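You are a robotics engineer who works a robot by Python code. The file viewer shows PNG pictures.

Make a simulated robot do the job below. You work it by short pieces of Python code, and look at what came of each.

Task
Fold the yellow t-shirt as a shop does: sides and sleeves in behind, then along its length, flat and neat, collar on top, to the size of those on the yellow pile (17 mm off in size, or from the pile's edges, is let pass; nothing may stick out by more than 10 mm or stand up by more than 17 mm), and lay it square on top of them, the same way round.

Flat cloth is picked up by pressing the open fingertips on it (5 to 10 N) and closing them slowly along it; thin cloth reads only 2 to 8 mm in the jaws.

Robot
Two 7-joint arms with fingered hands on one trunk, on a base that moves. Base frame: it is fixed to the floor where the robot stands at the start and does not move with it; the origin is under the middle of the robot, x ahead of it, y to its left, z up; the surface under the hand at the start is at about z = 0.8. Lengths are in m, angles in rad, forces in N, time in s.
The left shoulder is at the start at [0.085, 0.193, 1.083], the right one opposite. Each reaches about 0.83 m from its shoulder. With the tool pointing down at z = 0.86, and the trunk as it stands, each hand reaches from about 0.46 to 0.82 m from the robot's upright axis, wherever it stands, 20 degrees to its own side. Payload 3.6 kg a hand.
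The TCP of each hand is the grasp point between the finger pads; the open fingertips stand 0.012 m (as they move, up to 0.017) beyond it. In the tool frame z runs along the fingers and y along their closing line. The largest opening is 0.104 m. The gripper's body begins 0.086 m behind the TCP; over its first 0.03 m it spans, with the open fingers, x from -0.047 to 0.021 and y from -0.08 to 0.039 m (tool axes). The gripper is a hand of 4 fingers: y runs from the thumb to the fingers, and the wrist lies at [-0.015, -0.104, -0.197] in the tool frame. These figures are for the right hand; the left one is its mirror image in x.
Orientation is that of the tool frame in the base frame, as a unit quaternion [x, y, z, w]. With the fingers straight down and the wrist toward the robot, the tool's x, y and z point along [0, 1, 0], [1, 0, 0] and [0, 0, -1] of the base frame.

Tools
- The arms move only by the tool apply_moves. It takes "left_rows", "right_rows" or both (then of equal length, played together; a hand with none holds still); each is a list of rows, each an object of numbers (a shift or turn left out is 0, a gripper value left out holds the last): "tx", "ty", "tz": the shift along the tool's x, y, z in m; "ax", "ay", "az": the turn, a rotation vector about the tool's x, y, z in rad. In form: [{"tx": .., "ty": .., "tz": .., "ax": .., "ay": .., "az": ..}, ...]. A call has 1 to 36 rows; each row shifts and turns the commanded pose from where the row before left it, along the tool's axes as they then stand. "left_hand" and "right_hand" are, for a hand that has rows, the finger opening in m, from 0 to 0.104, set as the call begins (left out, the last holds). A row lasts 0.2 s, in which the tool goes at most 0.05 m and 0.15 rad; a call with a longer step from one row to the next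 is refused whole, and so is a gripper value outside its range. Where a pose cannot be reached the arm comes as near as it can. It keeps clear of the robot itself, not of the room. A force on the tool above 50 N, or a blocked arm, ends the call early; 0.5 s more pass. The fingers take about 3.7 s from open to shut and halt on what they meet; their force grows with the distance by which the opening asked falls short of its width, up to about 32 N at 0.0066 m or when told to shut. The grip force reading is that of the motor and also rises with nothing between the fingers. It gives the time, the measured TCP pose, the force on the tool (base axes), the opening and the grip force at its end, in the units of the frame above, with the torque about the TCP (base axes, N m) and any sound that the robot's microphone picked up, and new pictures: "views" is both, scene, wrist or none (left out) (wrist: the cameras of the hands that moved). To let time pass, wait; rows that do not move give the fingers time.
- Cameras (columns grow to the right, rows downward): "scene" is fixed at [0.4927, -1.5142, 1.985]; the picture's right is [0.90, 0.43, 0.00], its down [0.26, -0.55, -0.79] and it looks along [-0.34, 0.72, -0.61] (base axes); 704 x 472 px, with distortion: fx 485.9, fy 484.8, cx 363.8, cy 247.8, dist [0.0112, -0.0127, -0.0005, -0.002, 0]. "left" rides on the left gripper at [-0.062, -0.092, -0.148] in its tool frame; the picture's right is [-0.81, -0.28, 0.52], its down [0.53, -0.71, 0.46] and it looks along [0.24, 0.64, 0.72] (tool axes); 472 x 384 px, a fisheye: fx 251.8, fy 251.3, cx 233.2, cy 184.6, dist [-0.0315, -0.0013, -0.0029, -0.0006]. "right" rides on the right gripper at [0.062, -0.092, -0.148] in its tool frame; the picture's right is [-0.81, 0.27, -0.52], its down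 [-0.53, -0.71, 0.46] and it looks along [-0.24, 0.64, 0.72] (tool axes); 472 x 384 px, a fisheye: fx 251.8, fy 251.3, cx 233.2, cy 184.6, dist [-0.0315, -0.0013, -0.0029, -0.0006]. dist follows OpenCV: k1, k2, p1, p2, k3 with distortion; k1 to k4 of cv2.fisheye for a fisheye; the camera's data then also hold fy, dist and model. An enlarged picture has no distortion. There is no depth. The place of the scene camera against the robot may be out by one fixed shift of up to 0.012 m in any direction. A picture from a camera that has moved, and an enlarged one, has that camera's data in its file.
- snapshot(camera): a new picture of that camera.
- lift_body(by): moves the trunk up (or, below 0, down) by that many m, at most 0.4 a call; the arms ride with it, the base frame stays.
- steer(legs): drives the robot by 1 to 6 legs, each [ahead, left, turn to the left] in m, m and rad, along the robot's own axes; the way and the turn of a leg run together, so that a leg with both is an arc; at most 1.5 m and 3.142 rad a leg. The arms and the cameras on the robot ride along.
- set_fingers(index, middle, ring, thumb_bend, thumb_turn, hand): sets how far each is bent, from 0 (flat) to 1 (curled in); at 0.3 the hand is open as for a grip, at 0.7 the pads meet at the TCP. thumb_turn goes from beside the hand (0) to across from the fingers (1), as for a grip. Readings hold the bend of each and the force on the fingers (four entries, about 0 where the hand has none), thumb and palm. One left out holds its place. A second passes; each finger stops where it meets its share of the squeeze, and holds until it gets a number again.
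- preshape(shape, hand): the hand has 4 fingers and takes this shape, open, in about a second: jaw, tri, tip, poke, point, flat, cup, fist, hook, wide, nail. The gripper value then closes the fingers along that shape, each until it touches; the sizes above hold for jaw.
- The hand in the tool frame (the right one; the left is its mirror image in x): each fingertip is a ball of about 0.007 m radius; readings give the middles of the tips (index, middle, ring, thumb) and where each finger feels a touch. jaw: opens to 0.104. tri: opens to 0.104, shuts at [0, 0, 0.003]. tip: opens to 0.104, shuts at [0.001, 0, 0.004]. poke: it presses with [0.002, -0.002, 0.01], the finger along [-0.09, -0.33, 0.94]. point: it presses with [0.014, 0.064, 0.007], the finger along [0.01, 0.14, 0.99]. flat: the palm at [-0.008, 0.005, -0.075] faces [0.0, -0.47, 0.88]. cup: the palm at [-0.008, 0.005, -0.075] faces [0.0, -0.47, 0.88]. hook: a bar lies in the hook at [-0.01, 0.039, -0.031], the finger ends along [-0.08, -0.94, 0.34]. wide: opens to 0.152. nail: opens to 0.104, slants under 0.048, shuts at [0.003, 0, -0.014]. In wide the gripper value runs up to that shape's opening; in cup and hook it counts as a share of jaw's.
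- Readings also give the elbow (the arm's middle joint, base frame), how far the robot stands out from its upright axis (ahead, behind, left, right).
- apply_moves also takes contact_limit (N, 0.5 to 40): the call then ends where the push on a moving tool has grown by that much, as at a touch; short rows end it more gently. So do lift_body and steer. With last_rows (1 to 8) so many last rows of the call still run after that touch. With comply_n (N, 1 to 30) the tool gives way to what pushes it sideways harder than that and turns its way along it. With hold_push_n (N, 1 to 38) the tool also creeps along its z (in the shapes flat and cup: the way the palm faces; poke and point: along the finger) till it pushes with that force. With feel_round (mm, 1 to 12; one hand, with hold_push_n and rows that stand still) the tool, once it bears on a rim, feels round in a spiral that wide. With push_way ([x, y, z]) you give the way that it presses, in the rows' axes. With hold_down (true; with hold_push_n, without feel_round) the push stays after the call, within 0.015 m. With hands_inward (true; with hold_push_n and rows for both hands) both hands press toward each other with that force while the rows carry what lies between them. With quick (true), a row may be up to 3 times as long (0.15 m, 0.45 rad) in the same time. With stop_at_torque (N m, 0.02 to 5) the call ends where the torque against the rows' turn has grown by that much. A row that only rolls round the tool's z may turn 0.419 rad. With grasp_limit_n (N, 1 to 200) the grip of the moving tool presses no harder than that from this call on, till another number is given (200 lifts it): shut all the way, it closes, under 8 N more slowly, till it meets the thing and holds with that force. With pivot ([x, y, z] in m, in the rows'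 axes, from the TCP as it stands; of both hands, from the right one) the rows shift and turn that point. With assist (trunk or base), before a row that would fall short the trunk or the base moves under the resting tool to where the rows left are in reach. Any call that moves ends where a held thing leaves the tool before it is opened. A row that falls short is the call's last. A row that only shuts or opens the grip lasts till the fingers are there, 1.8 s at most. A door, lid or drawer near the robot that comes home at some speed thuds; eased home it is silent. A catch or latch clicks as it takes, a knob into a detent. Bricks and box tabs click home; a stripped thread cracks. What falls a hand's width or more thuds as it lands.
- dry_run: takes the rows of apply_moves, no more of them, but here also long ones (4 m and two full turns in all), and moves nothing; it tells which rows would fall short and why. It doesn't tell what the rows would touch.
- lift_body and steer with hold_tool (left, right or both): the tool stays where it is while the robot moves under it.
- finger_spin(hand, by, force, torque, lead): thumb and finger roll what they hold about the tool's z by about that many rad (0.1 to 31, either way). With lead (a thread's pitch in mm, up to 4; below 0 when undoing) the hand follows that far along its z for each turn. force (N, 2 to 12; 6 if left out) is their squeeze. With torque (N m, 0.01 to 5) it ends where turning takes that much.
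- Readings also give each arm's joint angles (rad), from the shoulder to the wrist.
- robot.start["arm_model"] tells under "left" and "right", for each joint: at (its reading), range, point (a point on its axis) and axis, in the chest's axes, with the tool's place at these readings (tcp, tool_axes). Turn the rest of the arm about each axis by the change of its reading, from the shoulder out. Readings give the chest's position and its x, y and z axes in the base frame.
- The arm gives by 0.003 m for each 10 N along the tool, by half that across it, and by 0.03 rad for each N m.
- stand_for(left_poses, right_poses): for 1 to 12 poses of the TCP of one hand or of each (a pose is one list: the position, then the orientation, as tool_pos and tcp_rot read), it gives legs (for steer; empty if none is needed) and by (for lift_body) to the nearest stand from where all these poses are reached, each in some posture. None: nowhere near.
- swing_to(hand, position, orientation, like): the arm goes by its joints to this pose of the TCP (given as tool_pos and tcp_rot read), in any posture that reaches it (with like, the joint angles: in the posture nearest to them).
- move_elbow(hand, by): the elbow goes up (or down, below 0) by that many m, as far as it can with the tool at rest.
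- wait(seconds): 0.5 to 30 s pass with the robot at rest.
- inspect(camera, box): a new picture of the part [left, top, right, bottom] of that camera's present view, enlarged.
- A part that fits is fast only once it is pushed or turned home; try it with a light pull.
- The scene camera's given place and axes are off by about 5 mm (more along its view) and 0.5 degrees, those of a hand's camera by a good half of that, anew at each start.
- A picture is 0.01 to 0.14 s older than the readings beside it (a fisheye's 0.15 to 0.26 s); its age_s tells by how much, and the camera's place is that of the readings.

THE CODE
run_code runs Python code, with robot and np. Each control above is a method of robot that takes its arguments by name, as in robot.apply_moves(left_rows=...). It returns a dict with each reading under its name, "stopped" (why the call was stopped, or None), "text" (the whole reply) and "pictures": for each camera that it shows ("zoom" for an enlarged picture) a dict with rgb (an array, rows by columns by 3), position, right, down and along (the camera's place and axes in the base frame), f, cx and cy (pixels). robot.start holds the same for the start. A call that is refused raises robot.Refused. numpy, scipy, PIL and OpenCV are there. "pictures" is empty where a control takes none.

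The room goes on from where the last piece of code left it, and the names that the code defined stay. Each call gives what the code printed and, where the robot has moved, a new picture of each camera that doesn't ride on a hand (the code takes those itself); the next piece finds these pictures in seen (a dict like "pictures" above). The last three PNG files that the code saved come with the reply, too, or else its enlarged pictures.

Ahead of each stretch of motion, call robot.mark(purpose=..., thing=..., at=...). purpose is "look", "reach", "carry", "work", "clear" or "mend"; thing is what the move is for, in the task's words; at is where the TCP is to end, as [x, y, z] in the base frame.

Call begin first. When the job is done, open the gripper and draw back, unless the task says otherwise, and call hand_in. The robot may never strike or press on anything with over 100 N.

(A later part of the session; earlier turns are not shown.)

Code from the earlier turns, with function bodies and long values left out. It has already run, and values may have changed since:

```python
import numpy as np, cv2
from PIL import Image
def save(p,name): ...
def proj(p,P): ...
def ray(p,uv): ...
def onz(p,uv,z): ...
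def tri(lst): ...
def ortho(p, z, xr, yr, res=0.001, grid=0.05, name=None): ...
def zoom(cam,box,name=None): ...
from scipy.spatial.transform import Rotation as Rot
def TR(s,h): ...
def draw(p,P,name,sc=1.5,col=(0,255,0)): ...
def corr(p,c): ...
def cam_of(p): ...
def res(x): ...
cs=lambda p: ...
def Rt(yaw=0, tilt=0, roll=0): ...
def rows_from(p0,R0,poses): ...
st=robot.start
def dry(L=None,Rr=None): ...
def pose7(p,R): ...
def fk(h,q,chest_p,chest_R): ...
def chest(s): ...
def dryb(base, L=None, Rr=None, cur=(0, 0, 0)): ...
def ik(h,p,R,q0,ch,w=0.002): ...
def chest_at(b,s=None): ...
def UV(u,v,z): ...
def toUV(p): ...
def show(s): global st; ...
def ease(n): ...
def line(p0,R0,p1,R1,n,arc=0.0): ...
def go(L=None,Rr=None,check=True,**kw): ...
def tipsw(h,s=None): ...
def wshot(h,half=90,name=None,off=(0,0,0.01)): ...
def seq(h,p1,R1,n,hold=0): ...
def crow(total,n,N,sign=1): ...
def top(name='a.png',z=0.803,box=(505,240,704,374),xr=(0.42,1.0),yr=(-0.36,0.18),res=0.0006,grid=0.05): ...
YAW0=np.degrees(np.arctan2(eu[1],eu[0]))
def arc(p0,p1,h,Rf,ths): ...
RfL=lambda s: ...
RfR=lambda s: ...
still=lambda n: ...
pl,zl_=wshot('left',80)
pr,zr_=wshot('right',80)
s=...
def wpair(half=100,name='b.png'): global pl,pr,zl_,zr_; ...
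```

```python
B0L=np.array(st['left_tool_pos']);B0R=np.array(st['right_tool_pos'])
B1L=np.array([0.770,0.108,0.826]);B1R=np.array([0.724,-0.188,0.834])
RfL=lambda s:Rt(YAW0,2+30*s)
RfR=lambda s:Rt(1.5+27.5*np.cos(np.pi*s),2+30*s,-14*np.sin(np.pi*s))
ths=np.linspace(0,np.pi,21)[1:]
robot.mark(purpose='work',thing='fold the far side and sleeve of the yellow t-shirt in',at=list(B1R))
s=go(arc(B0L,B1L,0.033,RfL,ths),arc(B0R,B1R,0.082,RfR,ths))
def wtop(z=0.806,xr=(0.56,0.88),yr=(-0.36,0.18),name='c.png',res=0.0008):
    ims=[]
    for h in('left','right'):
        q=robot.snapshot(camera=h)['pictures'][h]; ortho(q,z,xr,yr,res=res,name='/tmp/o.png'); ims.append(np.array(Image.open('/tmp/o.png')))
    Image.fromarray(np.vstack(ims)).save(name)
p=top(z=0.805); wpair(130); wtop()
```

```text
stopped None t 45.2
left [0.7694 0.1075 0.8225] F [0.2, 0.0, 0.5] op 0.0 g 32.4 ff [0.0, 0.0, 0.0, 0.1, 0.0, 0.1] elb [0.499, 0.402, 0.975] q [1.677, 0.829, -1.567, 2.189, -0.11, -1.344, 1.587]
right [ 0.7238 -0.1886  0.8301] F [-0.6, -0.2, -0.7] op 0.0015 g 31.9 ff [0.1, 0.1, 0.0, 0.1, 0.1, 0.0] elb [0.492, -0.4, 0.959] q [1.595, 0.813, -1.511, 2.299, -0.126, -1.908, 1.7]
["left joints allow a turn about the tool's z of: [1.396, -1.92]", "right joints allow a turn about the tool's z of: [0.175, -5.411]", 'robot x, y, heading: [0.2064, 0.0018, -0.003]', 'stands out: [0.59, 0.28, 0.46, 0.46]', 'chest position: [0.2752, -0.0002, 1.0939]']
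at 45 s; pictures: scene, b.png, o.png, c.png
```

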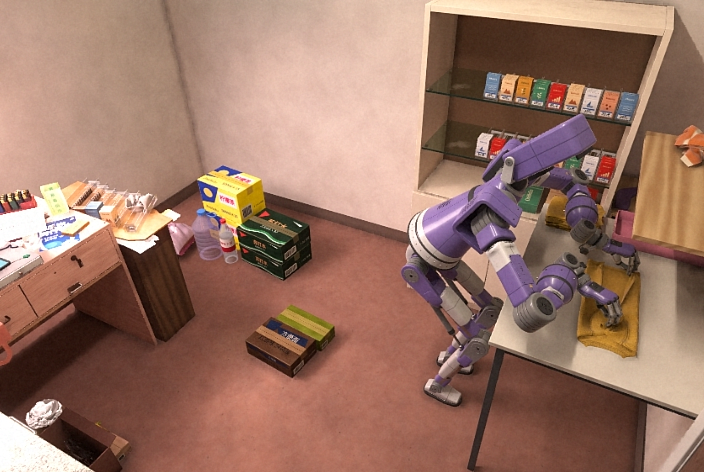

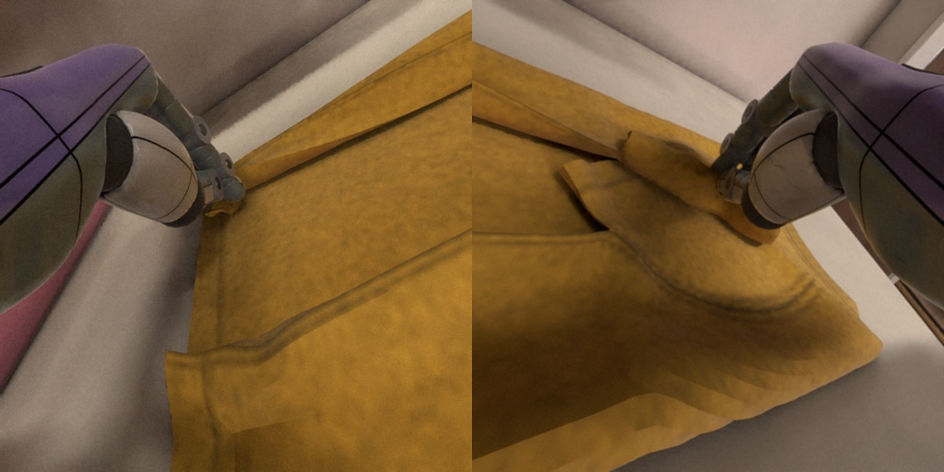

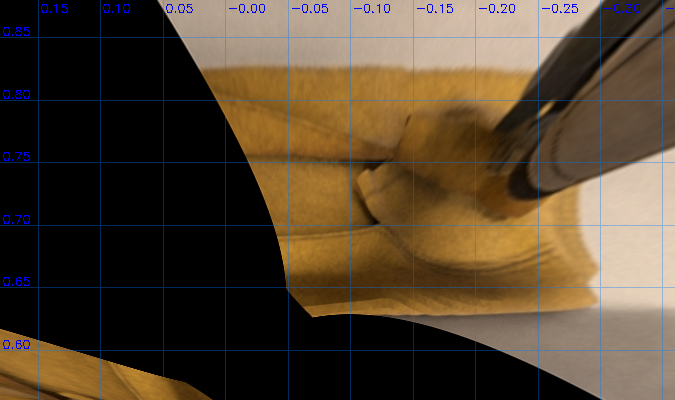

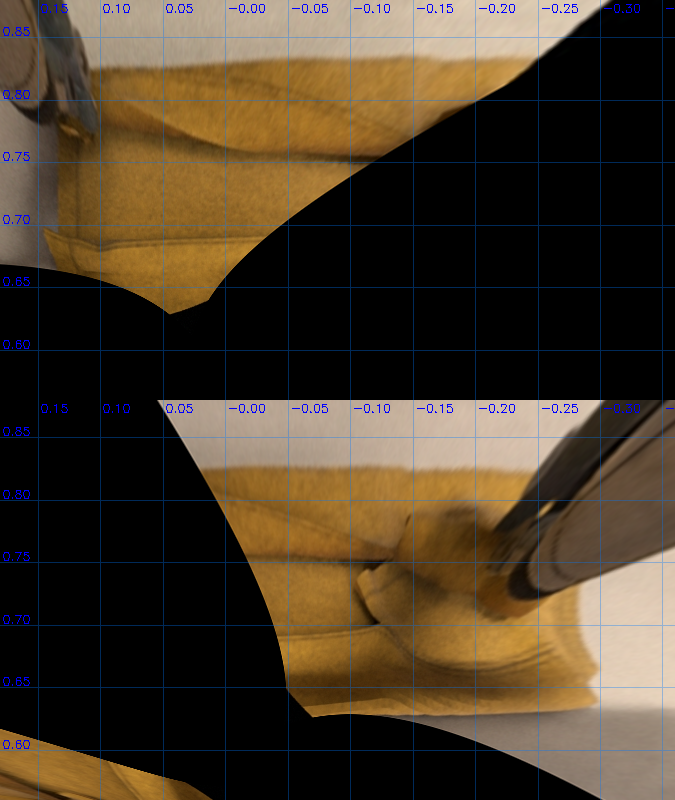

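```python
def wtop(z=0.806,xr=(0.56,0.88),yr=(-0.36,0.18),name='c.png',res=0.0008,grid=0.05):
    ims=[]
    for h in('left','right'):
        q=robot.snapshot(camera=h)['pictures'][h]; ims.append(ortho(q,z,xr,yr,res=res,grid=grid,name='_.bmp')); ims[-1]=np.array(Image.open('_.bmp'))
    Image.fromarray(np.vstack(ims)).save(name)
p=top(z=0.806,box=(555,250,675,370),xr=(0.56,0.88),res=0.0005,grid=0.02); save(p,'b.png')
```

```text
at 45 s; pictures: a.png, b.png
```

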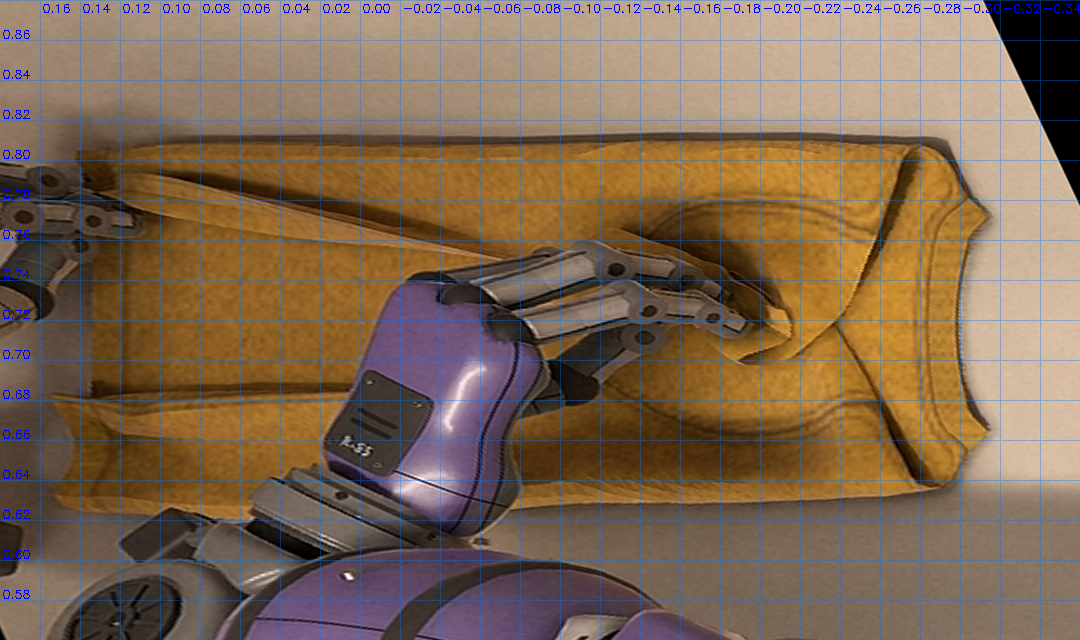

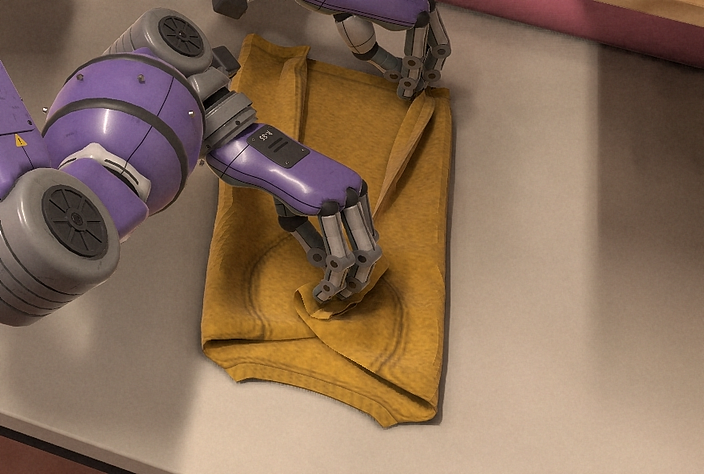

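```python
robot.mark(purpose='clear',thing='far flap of the yellow t-shirt',at=[0.722,-0.18,0.842])
s=go(seq('left',[0.760,0.108,0.831],Rt(YAW0,4),7),seq('right',[0.724,-0.184,0.842],Rt(-26,2),7),left_hand=0.036,right_hand=0.044)
print(tipsw('left'),tipsw('right'))
p=top(z=0.812,box=(555,250,675,370),xr=(0.56,0.88),res=0.0005,grid=0.02); save(p,'c.png'); wpair(110)
```

```text
stopped None t 47.1
left [0.7611 0.1083 0.8302] F [-0.1, -0.1, 0.3] op 0.0359 g 0.0 ff [0.1, 0.1, 0.0, 0.1, 0.1, 0.0] elb [0.527, 0.39, 1.019] q [1.878, 0.778, -1.449, 2.047, 0.672, -1.374, 1.3]
right [ 0.7235 -0.1841  0.8422] F [-0.1, -0.4, -0.2] op 0.0451 g 0.1 ff [0.0, 0.0, 0.0, 0.1, 0.1, 0.0] elb [0.499, -0.409, 0.989] q [1.684, 0.846, -1.182, 2.171, 0.637, -1.794, 1.548]
["left joints allow a turn about the tool's z of: [3.84, -1.92]", "right joints allow a turn about the tool's z of: [1.396, -4.363]", 'robot x, y, heading: [0.2064, 0.0018, -0.003]', 'stands out: [0.61, 0.28, 0.46, 0.48]', 'chest position: [0.2754, -0.0002, 1.0935]']
[[0.7856 0.1025 0.8279]
 [0.7868 0.1185 0.8281]
 [0.787  0.1354 0.8322]
 [0.7348 0.1091 0.8257]] [[ 0.7522 -0.1915  0.8397]
 [ 0.7449 -0.207   0.839 ]
 [ 0.7376 -0.2204  0.8428]
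 [ 0.6964 -0.1718  0.8379]]
at 47 s; pictures: scene, a.png, c.png, b.png
```

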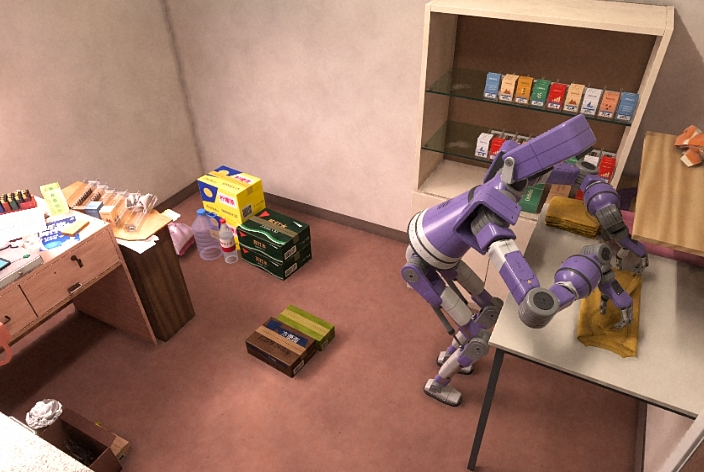

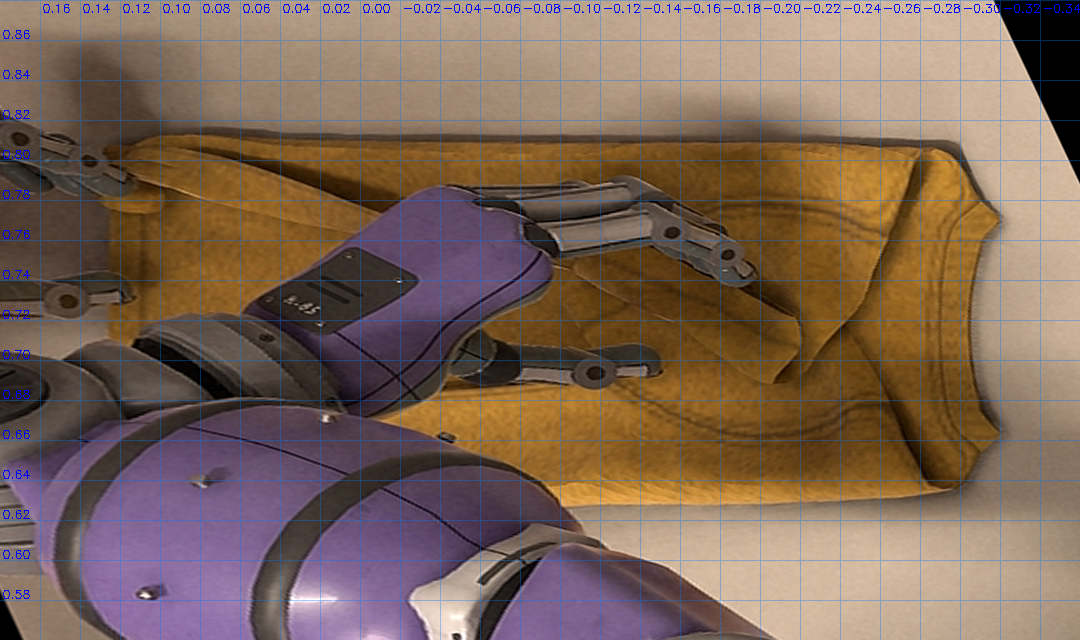

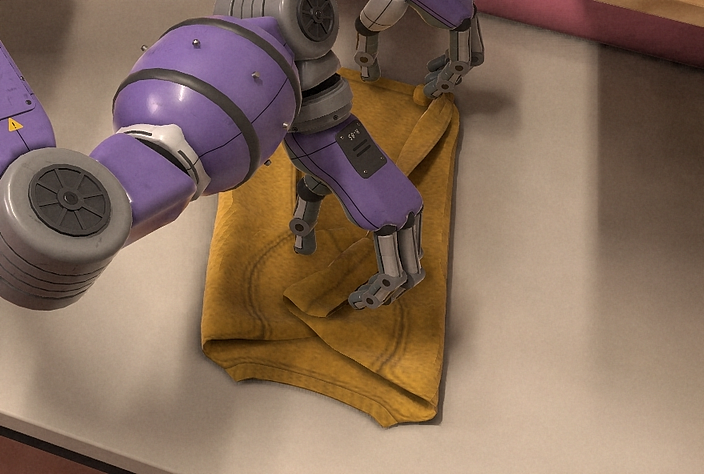

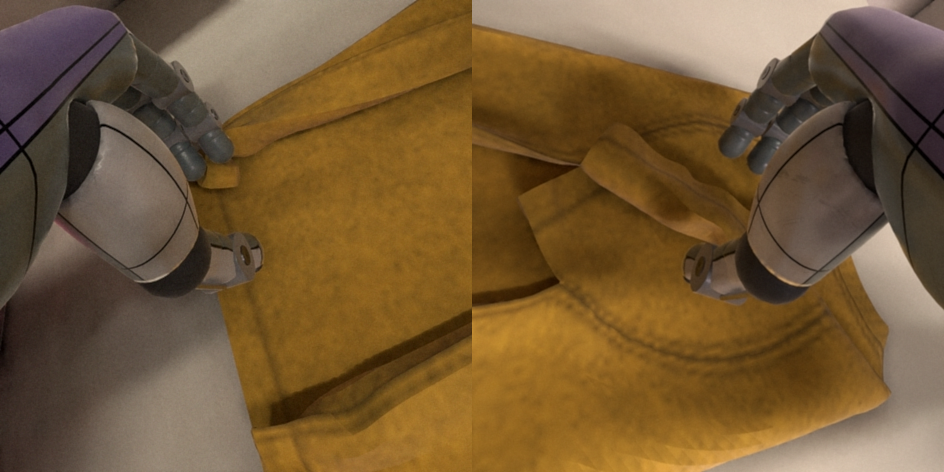

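```python
for z in (0.82,0.828): print(z,[onz(zr_,uv,z) for uv in [(145,124),(215,172),(275,208),(110,163),(240,240)]])
print([onz(p,uv,0.825) for uv in [(322,316),(284,296)]])
zA=cs(zoom('scene',[612,255,652,290],'a.png')); pl,zl_=wshot('left',45,'b.png',off=(0,0.03,0.01))
```

```text
0.82 [array([ 0.7622, -0.1394,  0.82  ]), array([ 0.7416, -0.1746,  0.82  ]), array([ 0.7253, -0.2077,  0.82  ]), array([ 0.7402, -0.1246,  0.82  ]), array([ 0.7085, -0.1852,  0.82  ])]
0.828 [array([ 0.7575, -0.1369,  0.828 ]), array([ 0.7378, -0.1705,  0.828 ]), array([ 0.7223, -0.2019,  0.828 ]), array([ 0.7365, -0.1228,  0.828 ]), array([ 0.7063, -0.1806,  0.828 ])]
[array([ 0.7167, -0.2325,  0.825 ]), array([ 0.6872, -0.2223,  0.825 ])]
at 47 s; pictures: a.png, b.png
```

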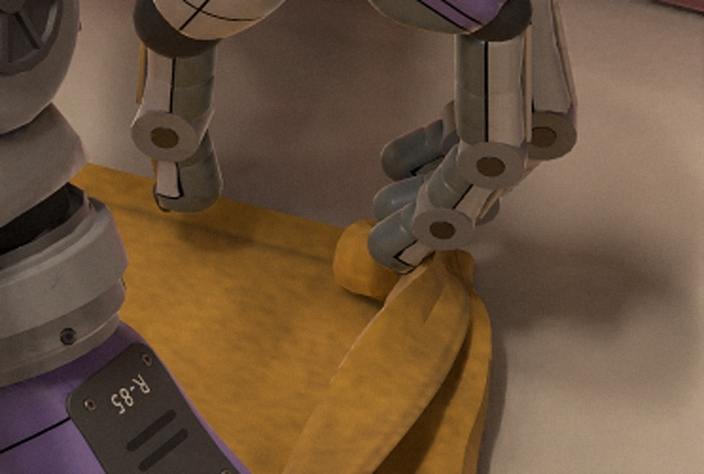

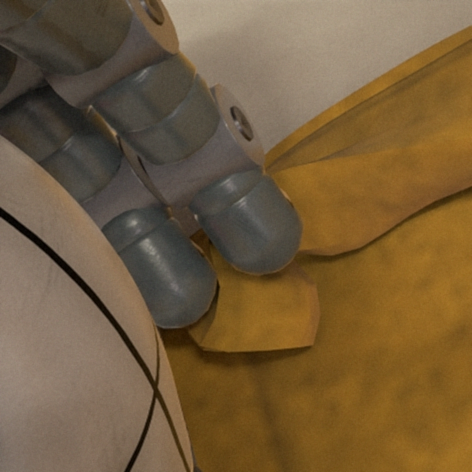

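```python
robot.mark(purpose='work',thing='brush the far flap and cuff of the yellow t-shirt flat',at=[0.667,-0.105,0.84])
p0,R0=TR(st,'right'); n=np.array([-0.875,0.485,0]); Rb=Rt(-29,-10); S0=np.array([0.743,-0.149,0.828])
PR=line(p0,R0,S0+[0,0,0.012],Rb,4,arc=0.004)+[(S0+[0,0,0.003],Rb),(S0,Rb)]
PR+=[(S0+n*d+[0,0,dz],Rb) for d,dz in [(0.007,0),(0.016,0),(0.026,0),(0.036,0.001),(0.046,0.001),(0.056,0.001),(0.066,0.001),(0.076,0.001),(0.085,0.003),(0.09,0.014)]]
p0,R0=TR(st,'left'); Rl=Rt(YAW0,-8)
PL=line(p0,R0,[0.760,0.106,0.829],Rl,4)
PL+=[(np.array([0.760-d,0.106,z]),Rl) for d,z in [(0.001,0.827),(0.004,0.826),(0.009,0.8255),(0.015,0.825),(0.021,0.8245),(0.027,0.824),(0.033,0.824),(0.039,0.824),(0.045,0.824),(0.051,0.825),(0.056,0.829),(0.059,0.842)]]
s=go(PL,PR)
p=top(z=0.808,box=(555,250,675,370),xr=(0.56,0.88),res=0.0005,grid=0.02); save(p,'c.png'); wpair(130)
```

```text
stopped None t 50.9
left [0.7008 0.1056 0.8429] F [-0.2, -0.1, 0.0] op 0.0359 g 0.1 ff [0.0, 0.0, 0.0, 0.1, 0.1, 0.0] elb [0.528, 0.393, 1.034] q [1.934, 0.791, -1.415, 2.133, 0.949, -1.518, 1.309]
right [ 0.6638 -0.106   0.8413] F [0.1, -0.3, 0.1] op 0.0451 g 0.1 ff [0.0, 0.1, 0.0, 0.0, 0.0, 0.0] elb [0.543, -0.368, 1.017] q [1.88, 0.682, -1.37, 2.203, 0.956, -1.888, 1.883]
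["left joints allow a turn about the tool's z of: [3.84, -1.92]", "right joints allow a turn about the tool's z of: [1.222, -4.538]", 'robot x, y, heading: [0.2064, 0.0018, -0.003]', 'stands out: [0.56, 0.28, 0.46, 0.43]', 'chest position: [0.2754, -0.0003, 1.0935]']
at 51 s; pictures: scene, a.png, c.png, b.png
```

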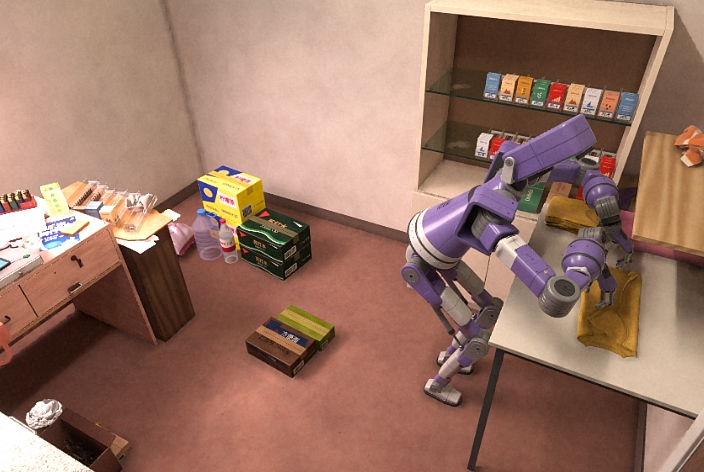

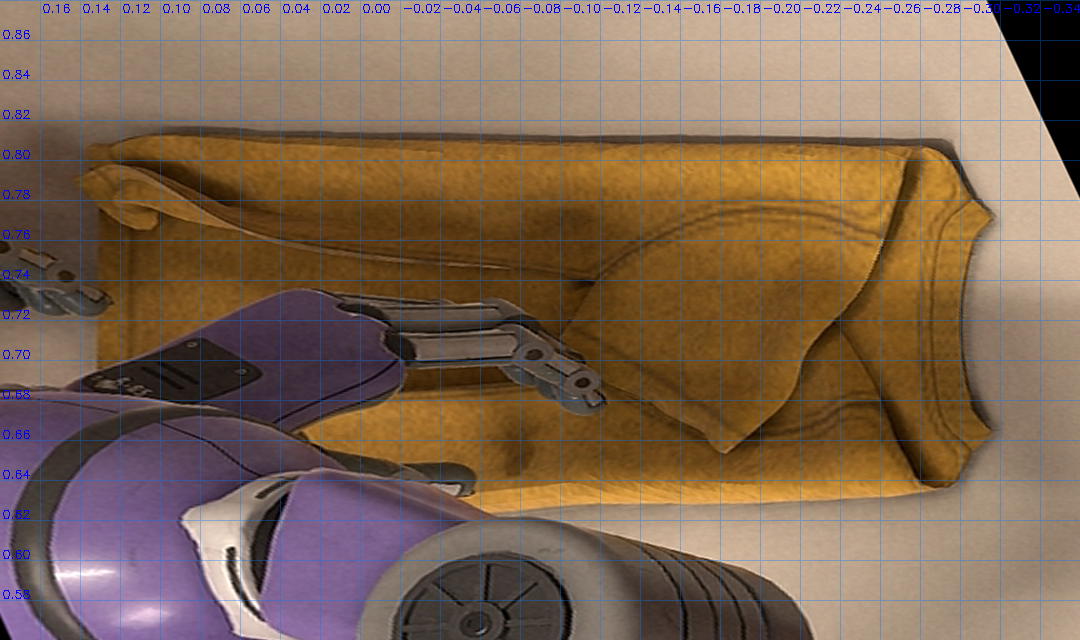

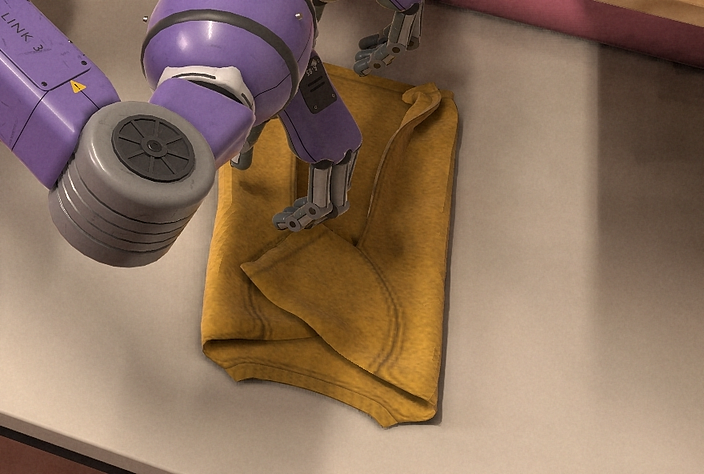

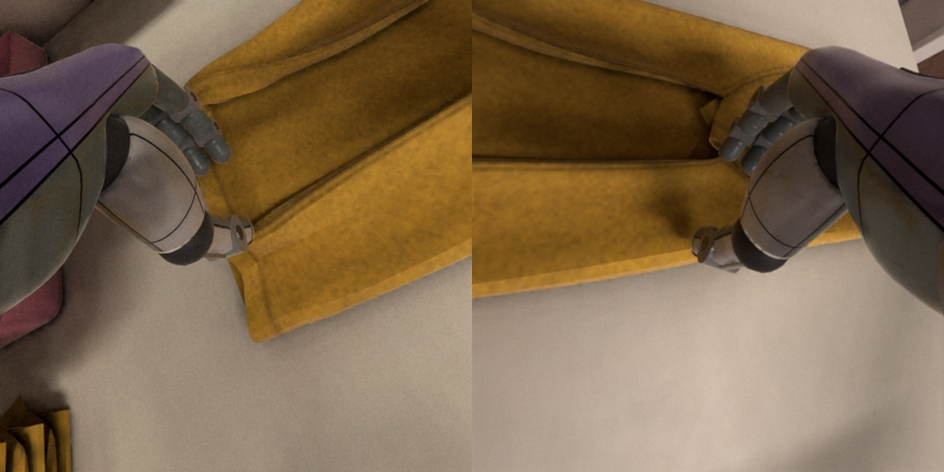

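```python
zA=cs(zoom('scene',[608,258,650,292],'a.png'))
def wz(h,P,half,name=None):
    q=robot.snapshot(camera=h)['pictures'][h]; c=proj(q,np.array(P))
    box=[int(max(0,c[0]-half)),int(max(0,c[1]-half)),int(min(472,c[0]+half)),int(min(384,c[1]+half))]
    return zoom(h,box,name)
zB=wz('left',[0.78,0.09,0.812],45,'b.png'); zC=wz('right',[0.78,0.09,0.812],40,'c.png')
```

```text
at 51 s; pictures: a.png, b.png, c.png
```

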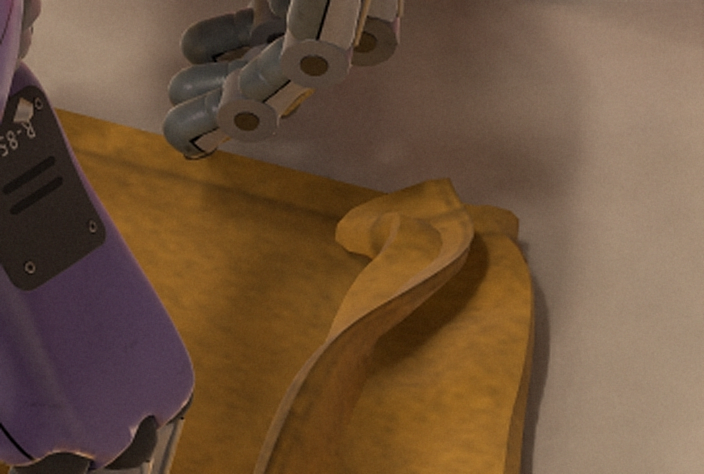

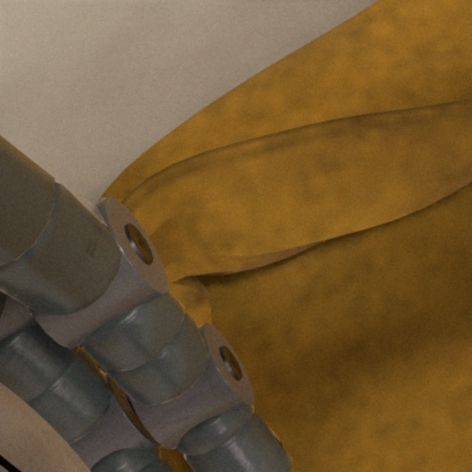

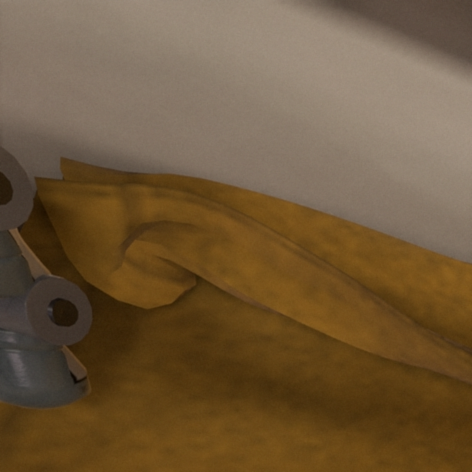

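```python
for n,a,b in [('edge corner',(447,179),(35,178)),('fold corner',(516,213),(62,157)),('bulge',(336,235),(140,305))]: print(n,tri([(zA,a),(zC,b)]))
for z in (0.812,0.818,0.824):
    print(z,'scene edge',[onz(zA,uv,z)[:2] for uv in [(472,235),(440,275),(385,305),(320,355),(270,440)]])
    print(z,'left edge',[onz(zB,uv,z)[:2] for uv in [(130,190),(180,162),(260,137),(370,113),(470,100)]])
```

```text
edge corner (array([0.7893, 0.1298, 0.8188]), [np.float64(0.0012), np.float64(0.0012)])
fold corner (array([0.8087, 0.1372, 0.808 ]), [np.float64(0.0008), np.float64(0.0008)])
bulge (array([0.7677, 0.1147, 0.8028]), [np.float64(0.0007), np.float64(0.0007)])
0.812 scene edge [array([0.797 , 0.1159]), array([0.79  , 0.0952]), array([0.7777, 0.0765]), array([0.7636, 0.0487]), array([0.7538, 0.0088])]
0.812 left edge [array([0.8084, 0.1062]), array([0.8065, 0.0939]), array([0.7993, 0.0767]), array([0.788 , 0.0558]), array([0.7768, 0.0393])]
0.818 scene edge [array([0.7954, 0.1075]), array([0.7885, 0.087 ]), array([0.7762, 0.0684]), array([0.7622, 0.0407]), array([0.7524, 0.001 ])]
0.818 left edge [array([0.8028, 0.1043]), array([0.8009, 0.0923]), array([0.794 , 0.0757]), array([0.783 , 0.0555]), array([0.7722, 0.0394])]
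0.824 scene edge [array([0.7938, 0.0992]), array([0.787 , 0.0787]), array([0.7748, 0.0602]), array([0.7608, 0.0327]), array([ 0.7511, -0.0068])]
0.824 left edge [array([0.7972, 0.1023]), array([0.7954, 0.0907]), array([0.7886, 0.0747]), array([0.778 , 0.0551]), array([0.7676, 0.0395])]
at 51 s; pictures: none, as the robot has not moved
```

```python
robot.mark(purpose='mend',thing='curled hem corner of the far flap',at=[0.703,0.094,0.84])
p0,R0=TR(st,'left'); Rl=Rt(YAW0,-8)
PL=line(p0,R0,[0.786,0.094,0.846],Rl,6,arc=0.004)+[(np.array([0.787,0.094,0.834]),Rl),(np.array([0.787,0.094,0.8265]),Rl)]
PL+=[(np.array([0.787-d,0.094,z]),Rl) for d,z in [(0.005,0.826),(0.012,0.8255),(0.020,0.825),(0.029,0.8245),(0.038,0.824),(0.047,0.8235),(0.056,0.8235),(0.065,0.8235),(0.073,0.824),(0.080,0.828),(0.084,0.842)]]
p0,R0=TR(st,'right')
PR=line(p0,R0,[0.77,-0.09,0.865],Rt(55,2),len(PL),arc=0.01)
s=go(PL,PR,right_hand=0.036)
p=top(z=0.808,box=(555,250,675,370),xr=(0.56,0.88),res=0.0005,grid=0.02); zA=cs(zoom('scene',[580,250,650,300],'c.png')); wpair(130)
```

```text
stopped None t 55.2
left [0.7027 0.0945 0.8416] F [-0.1, -0.1, 0.0] op 0.0359 g 0.0 ff [0.0, 0.1, 0.0, 0.0, 0.0, 0.1] elb [0.534, 0.385, 1.032] q [1.932, 0.757, -1.421, 2.119, 0.937, -1.52, 1.318]
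right [ 0.7706 -0.089   0.8657] F [-0.2, -0.2, 0.0] op 0.0355 g 0.0 ff [0.0, 0.0, 0.0, 0.0, 0.0, 0.1] elb [0.522, -0.4, 1.034] q [1.92, 0.81, -1.325, 1.756, 1.459, -0.99, -0.052]
["left joints allow a turn about the tool's z of: [3.84, -2.269]", "right joints allow a turn about the tool's z of: [3.142, -2.618]", 'robot x, y, heading: [0.2064, 0.0018, -0.003]', 'stands out: [0.63, 0.28, 0.45, 0.47]', 'chest position: [0.2753, -0.0002, 1.0939]']
at 55 s; pictures: scene, a.png, c.png, b.png
```

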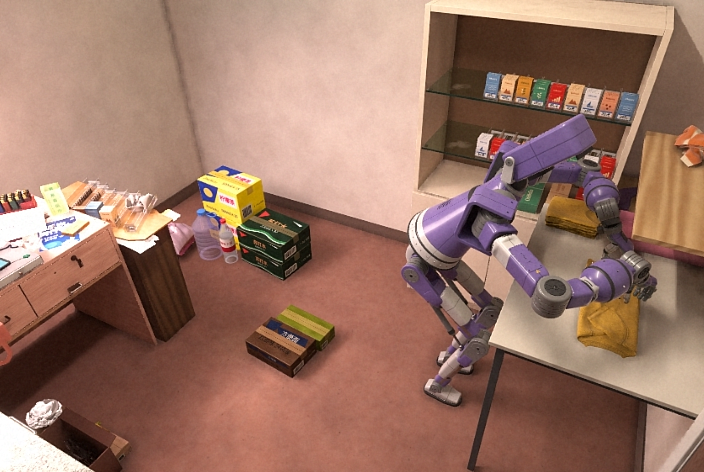

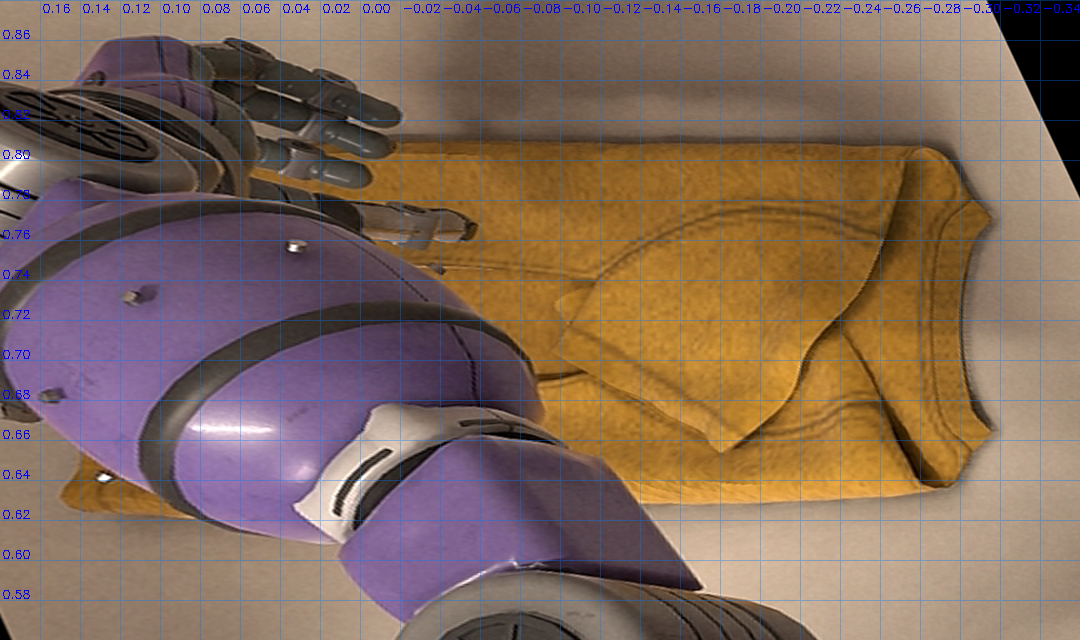

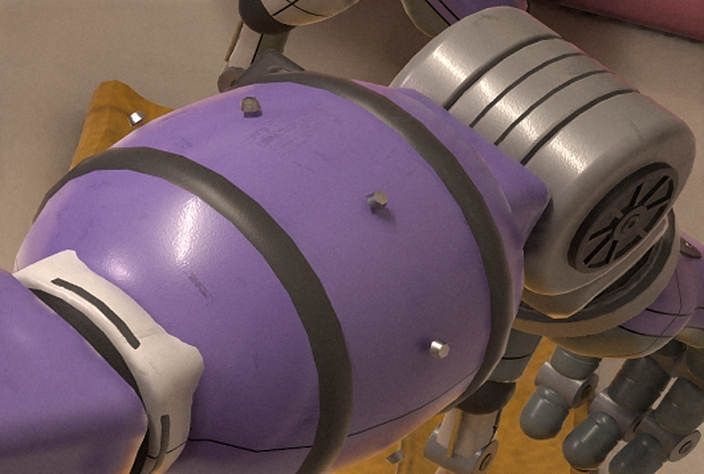

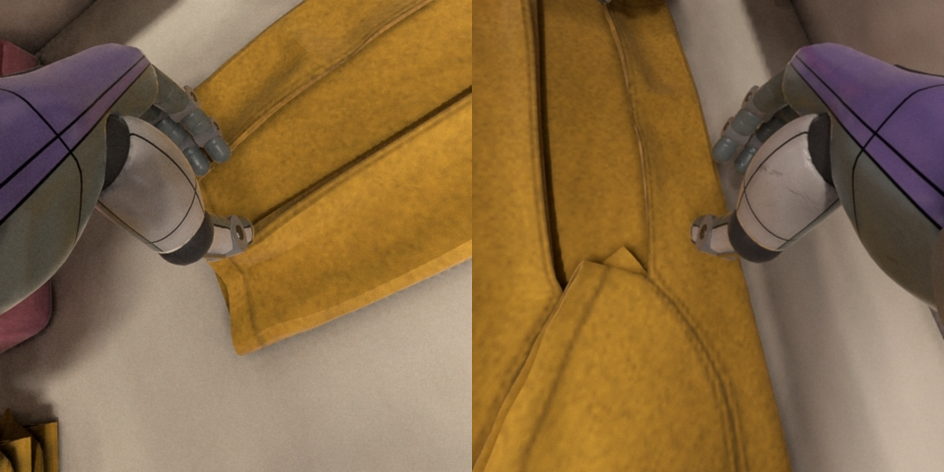

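```python
wtop(z=0.807,xr=(0.59,0.85),yr=(-0.15,0.18),res=0.0005,grid=0.02,name='a.png')
zB=wz('right',[0.77,0.10,0.808],45,'b.png')
def half_path(z0=0.815,yend=-0.285,hh=0.15,N=24,xl=(0.648,0.66),xr=(0.778,0.78),y0=(0.097,0.097)):
    L=[];R_=[]
    for th in np.linspace(0,np.pi,N+1)[1:]:
        t=(1-np.cos(th))/2; s_=th/np.pi; sn=np.sin(th)
        z=z0+(0.838-z0)*t+hh*sn
        L.append((np.array([xl[0]+(xl[1]-xl[0])*t,y0[0]+(yend-y0[0])*t,z]),Rot.from_euler('y',-18*sn,degrees=True).as_matrix()@Rt(-90,2-14*s_)))
        R_.append((np.array([xr[0]+(xr[1]-xr[0])*t,y0[1]+(yend-y0[1])*t,z]),Rt(90,2+30*min(1,sn*1.3) if s_<0.5 else 32)))
    return L,R_
L,R_=half_path()
print(Rot.from_euler('y',-18,degrees=True).as_matrix()@Rt(-90))
L0=[(np.array([0.648,0.11,0.815]),Rt(-90,2))];R0_=[(np.array([0.778,0.11,0.815]),Rt(90,2))]
print(dry(L0+L,R0_+R_)['text'])
ch=chest(st)
for h,ps in(('left',L0+L),('right',R0_+R_)):
    q=np.array(st[h+'_joint angles'])
    for i,(p_,R__) in enumerate(ps):
        q,e,P=ik(h,p_,R__,q,ch)
        if i%3==0: print(h,i,p_,'e',round(e,4),'elb',P[3],'wr',P[5],q.round(2))
```

```text
[[ 0.9511  0.      0.309 ]
 [ 0.     -1.      0.    ]
 [ 0.309   0.     -0.9511]]
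every row is in reach
left fingertips at the last pose, as now bent (base frame): [[0.654, -0.309, 0.829], [0.671, -0.309, 0.829], [0.688, -0.31, 0.833], [0.66, -0.259, 0.841]]
right fingertips at the last pose, as now bent (base frame): [[0.773, -0.262, 0.848], [0.79, -0.262, 0.848], [0.806, -0.264, 0.852], [0.779, -0.306, 0.822]]
left 0 [0.648 0.11  0.815] e 0.0001 elb [0.4665 0.4319 0.9806] wr [0.6631 0.2212 1.0086] [ 1.56  0.95 -1.06  1.98  1.69 -1.16 -0.72]
left 3 [0.6485 0.0825 0.8733] e 0.0 elb [0.4871 0.4231 0.9993] wr [0.6399 0.1878 1.0705] [ 1.68  0.91 -1.04  2.11  1.6  -1.21 -0.52]
left 6 [0.6498 0.0411 0.9244] e 0.0 elb [0.5244 0.393  1.0192] wr [0.6204 0.1403 1.1228] [ 1.83  0.78 -1.04  2.16  1.51 -1.29 -0.33]
left 9 [ 0.6517 -0.0209  0.9607] e 0.0 elb [0.5687 0.3345 1.0434] wr [0.6081 0.0722 1.1594] [ 1.97  0.56 -1.09  2.11  1.4  -1.37 -0.15]
left 12 [ 0.654  -0.094   0.9765] e 0.0 elb [0.5977 0.26   1.0656] wr [ 0.6048 -0.0071  1.1768] [ 2.06  0.3  -1.16  1.96  1.32 -1.41 -0.05]
left 15 [ 0.6563 -0.1671  0.9695] e 0.0 elb [0.6054 0.1858 1.0753] wr [ 0.6112 -0.0866  1.1733] [ 2.1   0.07 -1.22  1.73  1.27 -1.4  -0.02]
left 18 [ 0.6582 -0.2291  0.9407] e 0.0 elb [0.5973 0.1218 1.0697] wr [ 0.6266 -0.1549  1.1494] [ 2.09 -0.14 -1.28  1.46  1.26 -1.36 -0.07]
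left 21 [ 0.6595 -0.2705  0.8945] e 0.0 elb [0.5803 0.0729 1.0523] wr [ 0.649  -0.2028  1.1076] [ 2.03 -0.3  -1.32  1.17  1.29 -1.31 -0.17]
left 24 [ 0.66  -0.285  0.838] e 0.0001 elb [0.5646 0.0435 1.0398] wr [ 0.675  -0.2237  1.0527] [ 1.98 -0.4  -1.42  0.9   1.44 -1.22 -0.31]
right 0 [0.778 0.11  0.815] e 0.0001 elb [ 0.5933 -0.2109  1.    ] wr [ 0.7929 -0.0014  1.0085] [ 1.86  0.15 -1.3   1.1   1.66 -1.11 -0.76]
right 3 [0.7781 0.0825 0.8733] e 0.0 elb [ 0.581  -0.2672  0.9884] wr [ 0.793  -0.0749  1.0316] [ 1.8   0.32 -1.13  1.27  1.81 -1.08 -0.85]
right 6 [0.7783 0.0411 0.9244] e 0.0 elb [ 0.5627 -0.3084  0.9763] wr [ 0.7932 -0.1472  1.0444] [ 1.73  0.45 -0.96  1.35  1.99 -1.1  -0.97]
right 9 [ 0.7786 -0.0209  0.9607] e 0.0 elb [ 0.5491 -0.3435  0.9871] wr [ 0.7936 -0.2141  1.0726] [ 1.73  0.57 -0.87  1.37  2.09 -1.2  -1.  ]
right 12 [ 0.779  -0.094   0.9765] e 0.0 elb [ 0.5329 -0.374   0.9983] wr [ 0.7939 -0.2872  1.0884] [ 1.74  0.68 -0.81  1.31  2.18 -1.34 -1.07]
right 15 [ 0.7794 -0.1671  0.9695] e 0.0 elb [ 0.5177 -0.3948  1.0035] wr [ 0.7943 -0.3602  1.0814] [ 1.73  0.77 -0.76  1.19  2.23 -1.49 -1.19]
right 18 [ 0.7797 -0.2291  0.9407] e 0.0 elb [ 0.5101 -0.4028  1.003 ] wr [ 0.7946 -0.4222  1.0526] [ 1.72  0.8  -0.75  1.01  2.25 -1.63 -1.35]
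right 21 [ 0.7799 -0.2705  0.8945] e 0.0 elb [ 0.5132 -0.3973  0.9975] wr [ 0.7948 -0.4636  1.0065] [ 1.7   0.78 -0.77  0.79  2.23 -1.74 -1.54]
right 24 [ 0.78  -0.285  0.838] e 0.0 elb [ 0.526  -0.3779  0.9879] wr [ 0.7949 -0.4781  0.95  ] [ 1.69  0.7  -0.8   0.54  2.18 -1.79 -1.74]
at 55 s; pictures: scene, a.png, b.png
```

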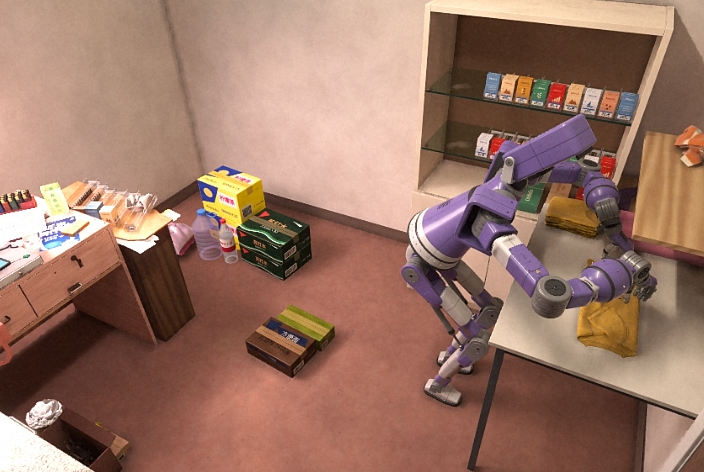

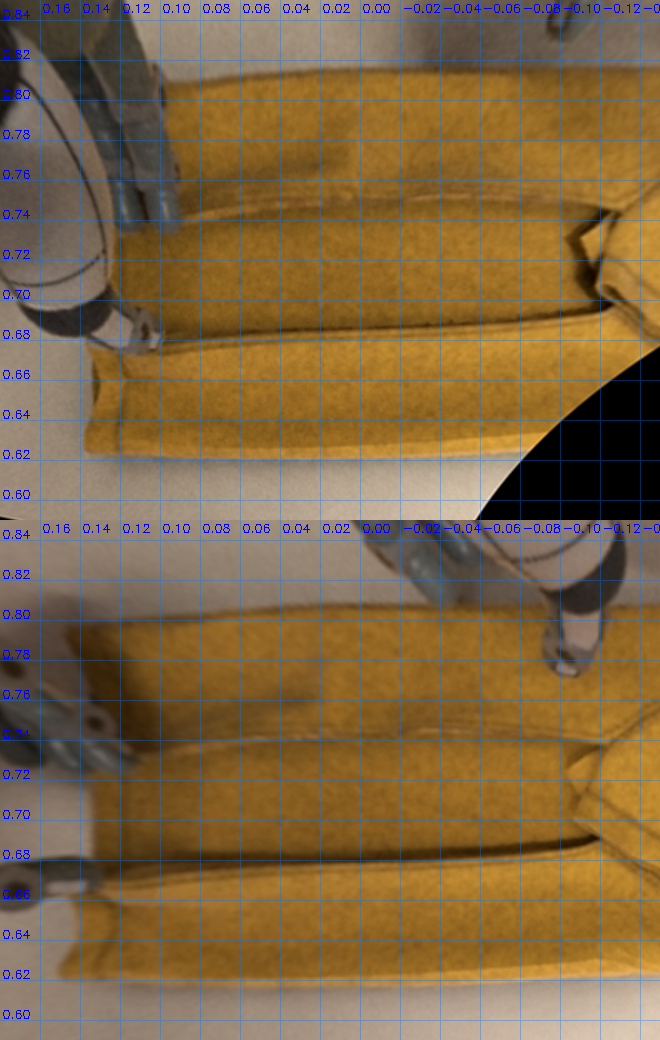

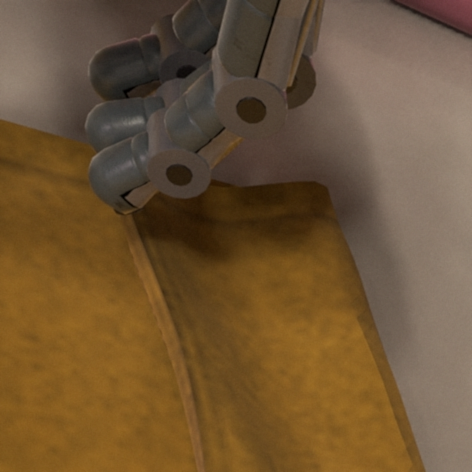

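```python
robot.mark(purpose='reach',thing='hem corners of the yellow t-shirt',at=[0.775,0.103,0.817])
PL=line(*TR(st,'left'),[0.646,0.105,0.838],Rt(-90,2),14,arc=0.012); PR=line(*TR(st,'right'),[0.771,0.103,0.838],Rt(90,2),14,arc=0.005)
PL+=[(np.array([0.646,0.105,0.828]),Rt(-90,2))];PR+=[(np.array([0.771,0.103,0.828]),Rt(90,2))]
s=go(PL,PR)
print(tipsw('left'),tipsw('right'))
wtop(z=0.807,xr=(0.59,0.85),yr=(-0.05,0.18),res=0.0005,grid=0.02,name='a.png'); wpair(90)
```

```text
stopped None t 58.7
left [0.6462 0.1047 0.8283] F [-0.1, 0.0, 0.1] op 0.0359 g 0.1 ff [0.0, 0.1, 0.1, 0.0, 0.0, 0.1] elb [0.477, 0.439, 1.025] q [1.824, 1.0, -1.361, 1.997, 1.801, -1.028, -0.709]
right [0.7706 0.1032 0.827 ] F [0.1, -0.2, -0.2] op 0.0355 g 0.0 ff [0.0, 0.1, 0.0, 0.0, 0.0, 0.1] elb [0.595, -0.225, 1.011] q [1.902, 0.192, -1.342, 1.178, 1.7, -1.096, -0.717]
["left joints allow a turn about the tool's z of: [1.745, -2.967]", "right joints allow a turn about the tool's z of: [1.396, -0.698]", 'robot x, y, heading: [0.2064, 0.0017, -0.003]', 'stands out: [0.63, 0.28, 0.51, 0.3]', 'chest position: [0.2753, -0.0002, 1.0937]']
[[0.6408 0.0802 0.825 ]
 [0.6569 0.0793 0.8251]
 [0.6739 0.0793 0.8292]
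 [0.6464 0.1312 0.8248]] [[0.7647 0.128  0.8236]
 [0.7811 0.129  0.8239]
 [0.7968 0.1281 0.8274]
 [0.77   0.0777 0.8229]]
at 59 s; pictures: scene, a.png, b.png
```

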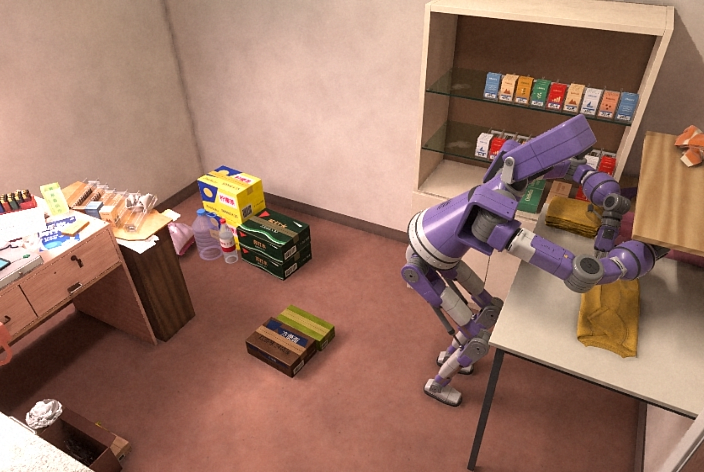

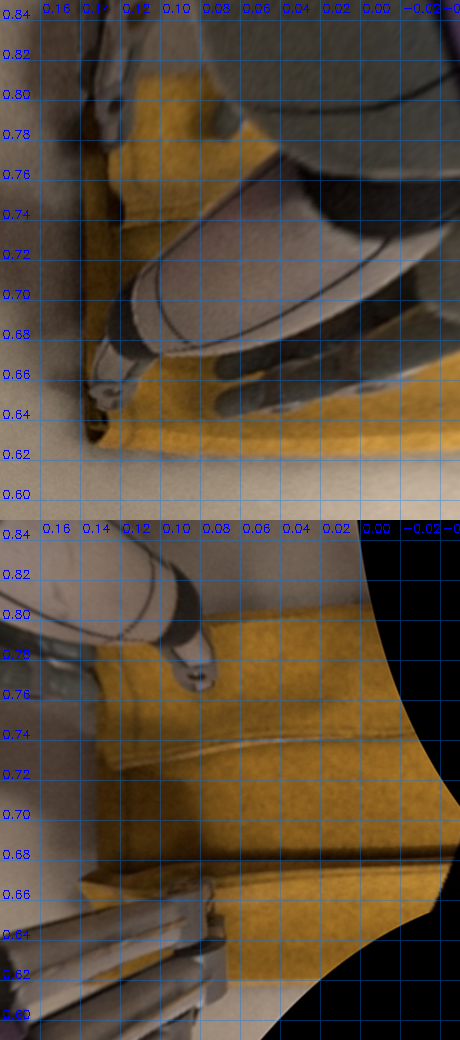

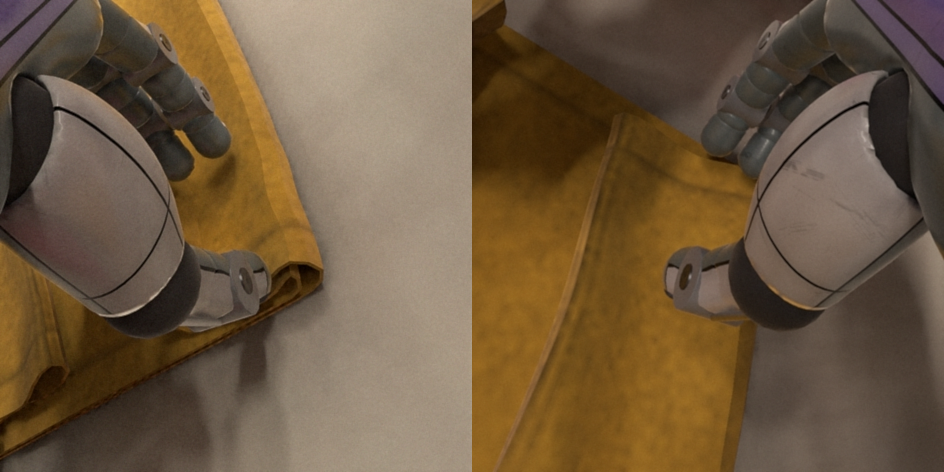

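```python
s=go(seq('left',[0.646,0.1015,0.824],Rt(-90,2),2,6),seq('right',[0.770,0.099,0.823],Rt(90,2),2,6),hold_push_n=6.5)
print(tipsw('left'),tipsw('right')); wpair(90)
```

```text
stopped None t 60.5
left [0.6457 0.101  0.815 ] F [-0.6, 1.1, 6.2] op 0.0363 g 0.1 ff [0.0, 0.0, 0.1, 0.0, 0.0, 0.0] elb [0.478, 0.436, 1.019] q [1.798, 0.986, -1.372, 1.99, 1.77, -1.005, -0.709]
right [0.7698 0.0993 0.8153] F [0.3, -0.7, 7.9] op 0.0359 g 0.2 ff [0.0, 0.0, 0.1, 0.0, 0.1, 0.0] elb [0.593, -0.228, 1.003] q [1.88, 0.202, -1.344, 1.183, 1.686, -1.08, -0.73]
["left joints allow a turn about the tool's z of: [1.745, -2.967]", "right joints allow a turn about the tool's z of: [1.396, -0.698]", 'robot x, y, heading: [0.2064, 0.0018, -0.003]', 'stands out: [0.63, 0.28, 0.51, 0.3]', 'chest position: [0.2744, -0.0003, 1.0938]']
[[0.6404 0.0765 0.8117]
 [0.6565 0.0756 0.8119]
 [0.6734 0.0756 0.816 ]
 [0.6459 0.1275 0.8115]] [[0.7639 0.1241 0.8118]
 [0.7803 0.1251 0.8122]
 [0.796  0.1242 0.8159]
 [0.7692 0.0738 0.8112]]
at 61 s; pictures: scene, b.png
```

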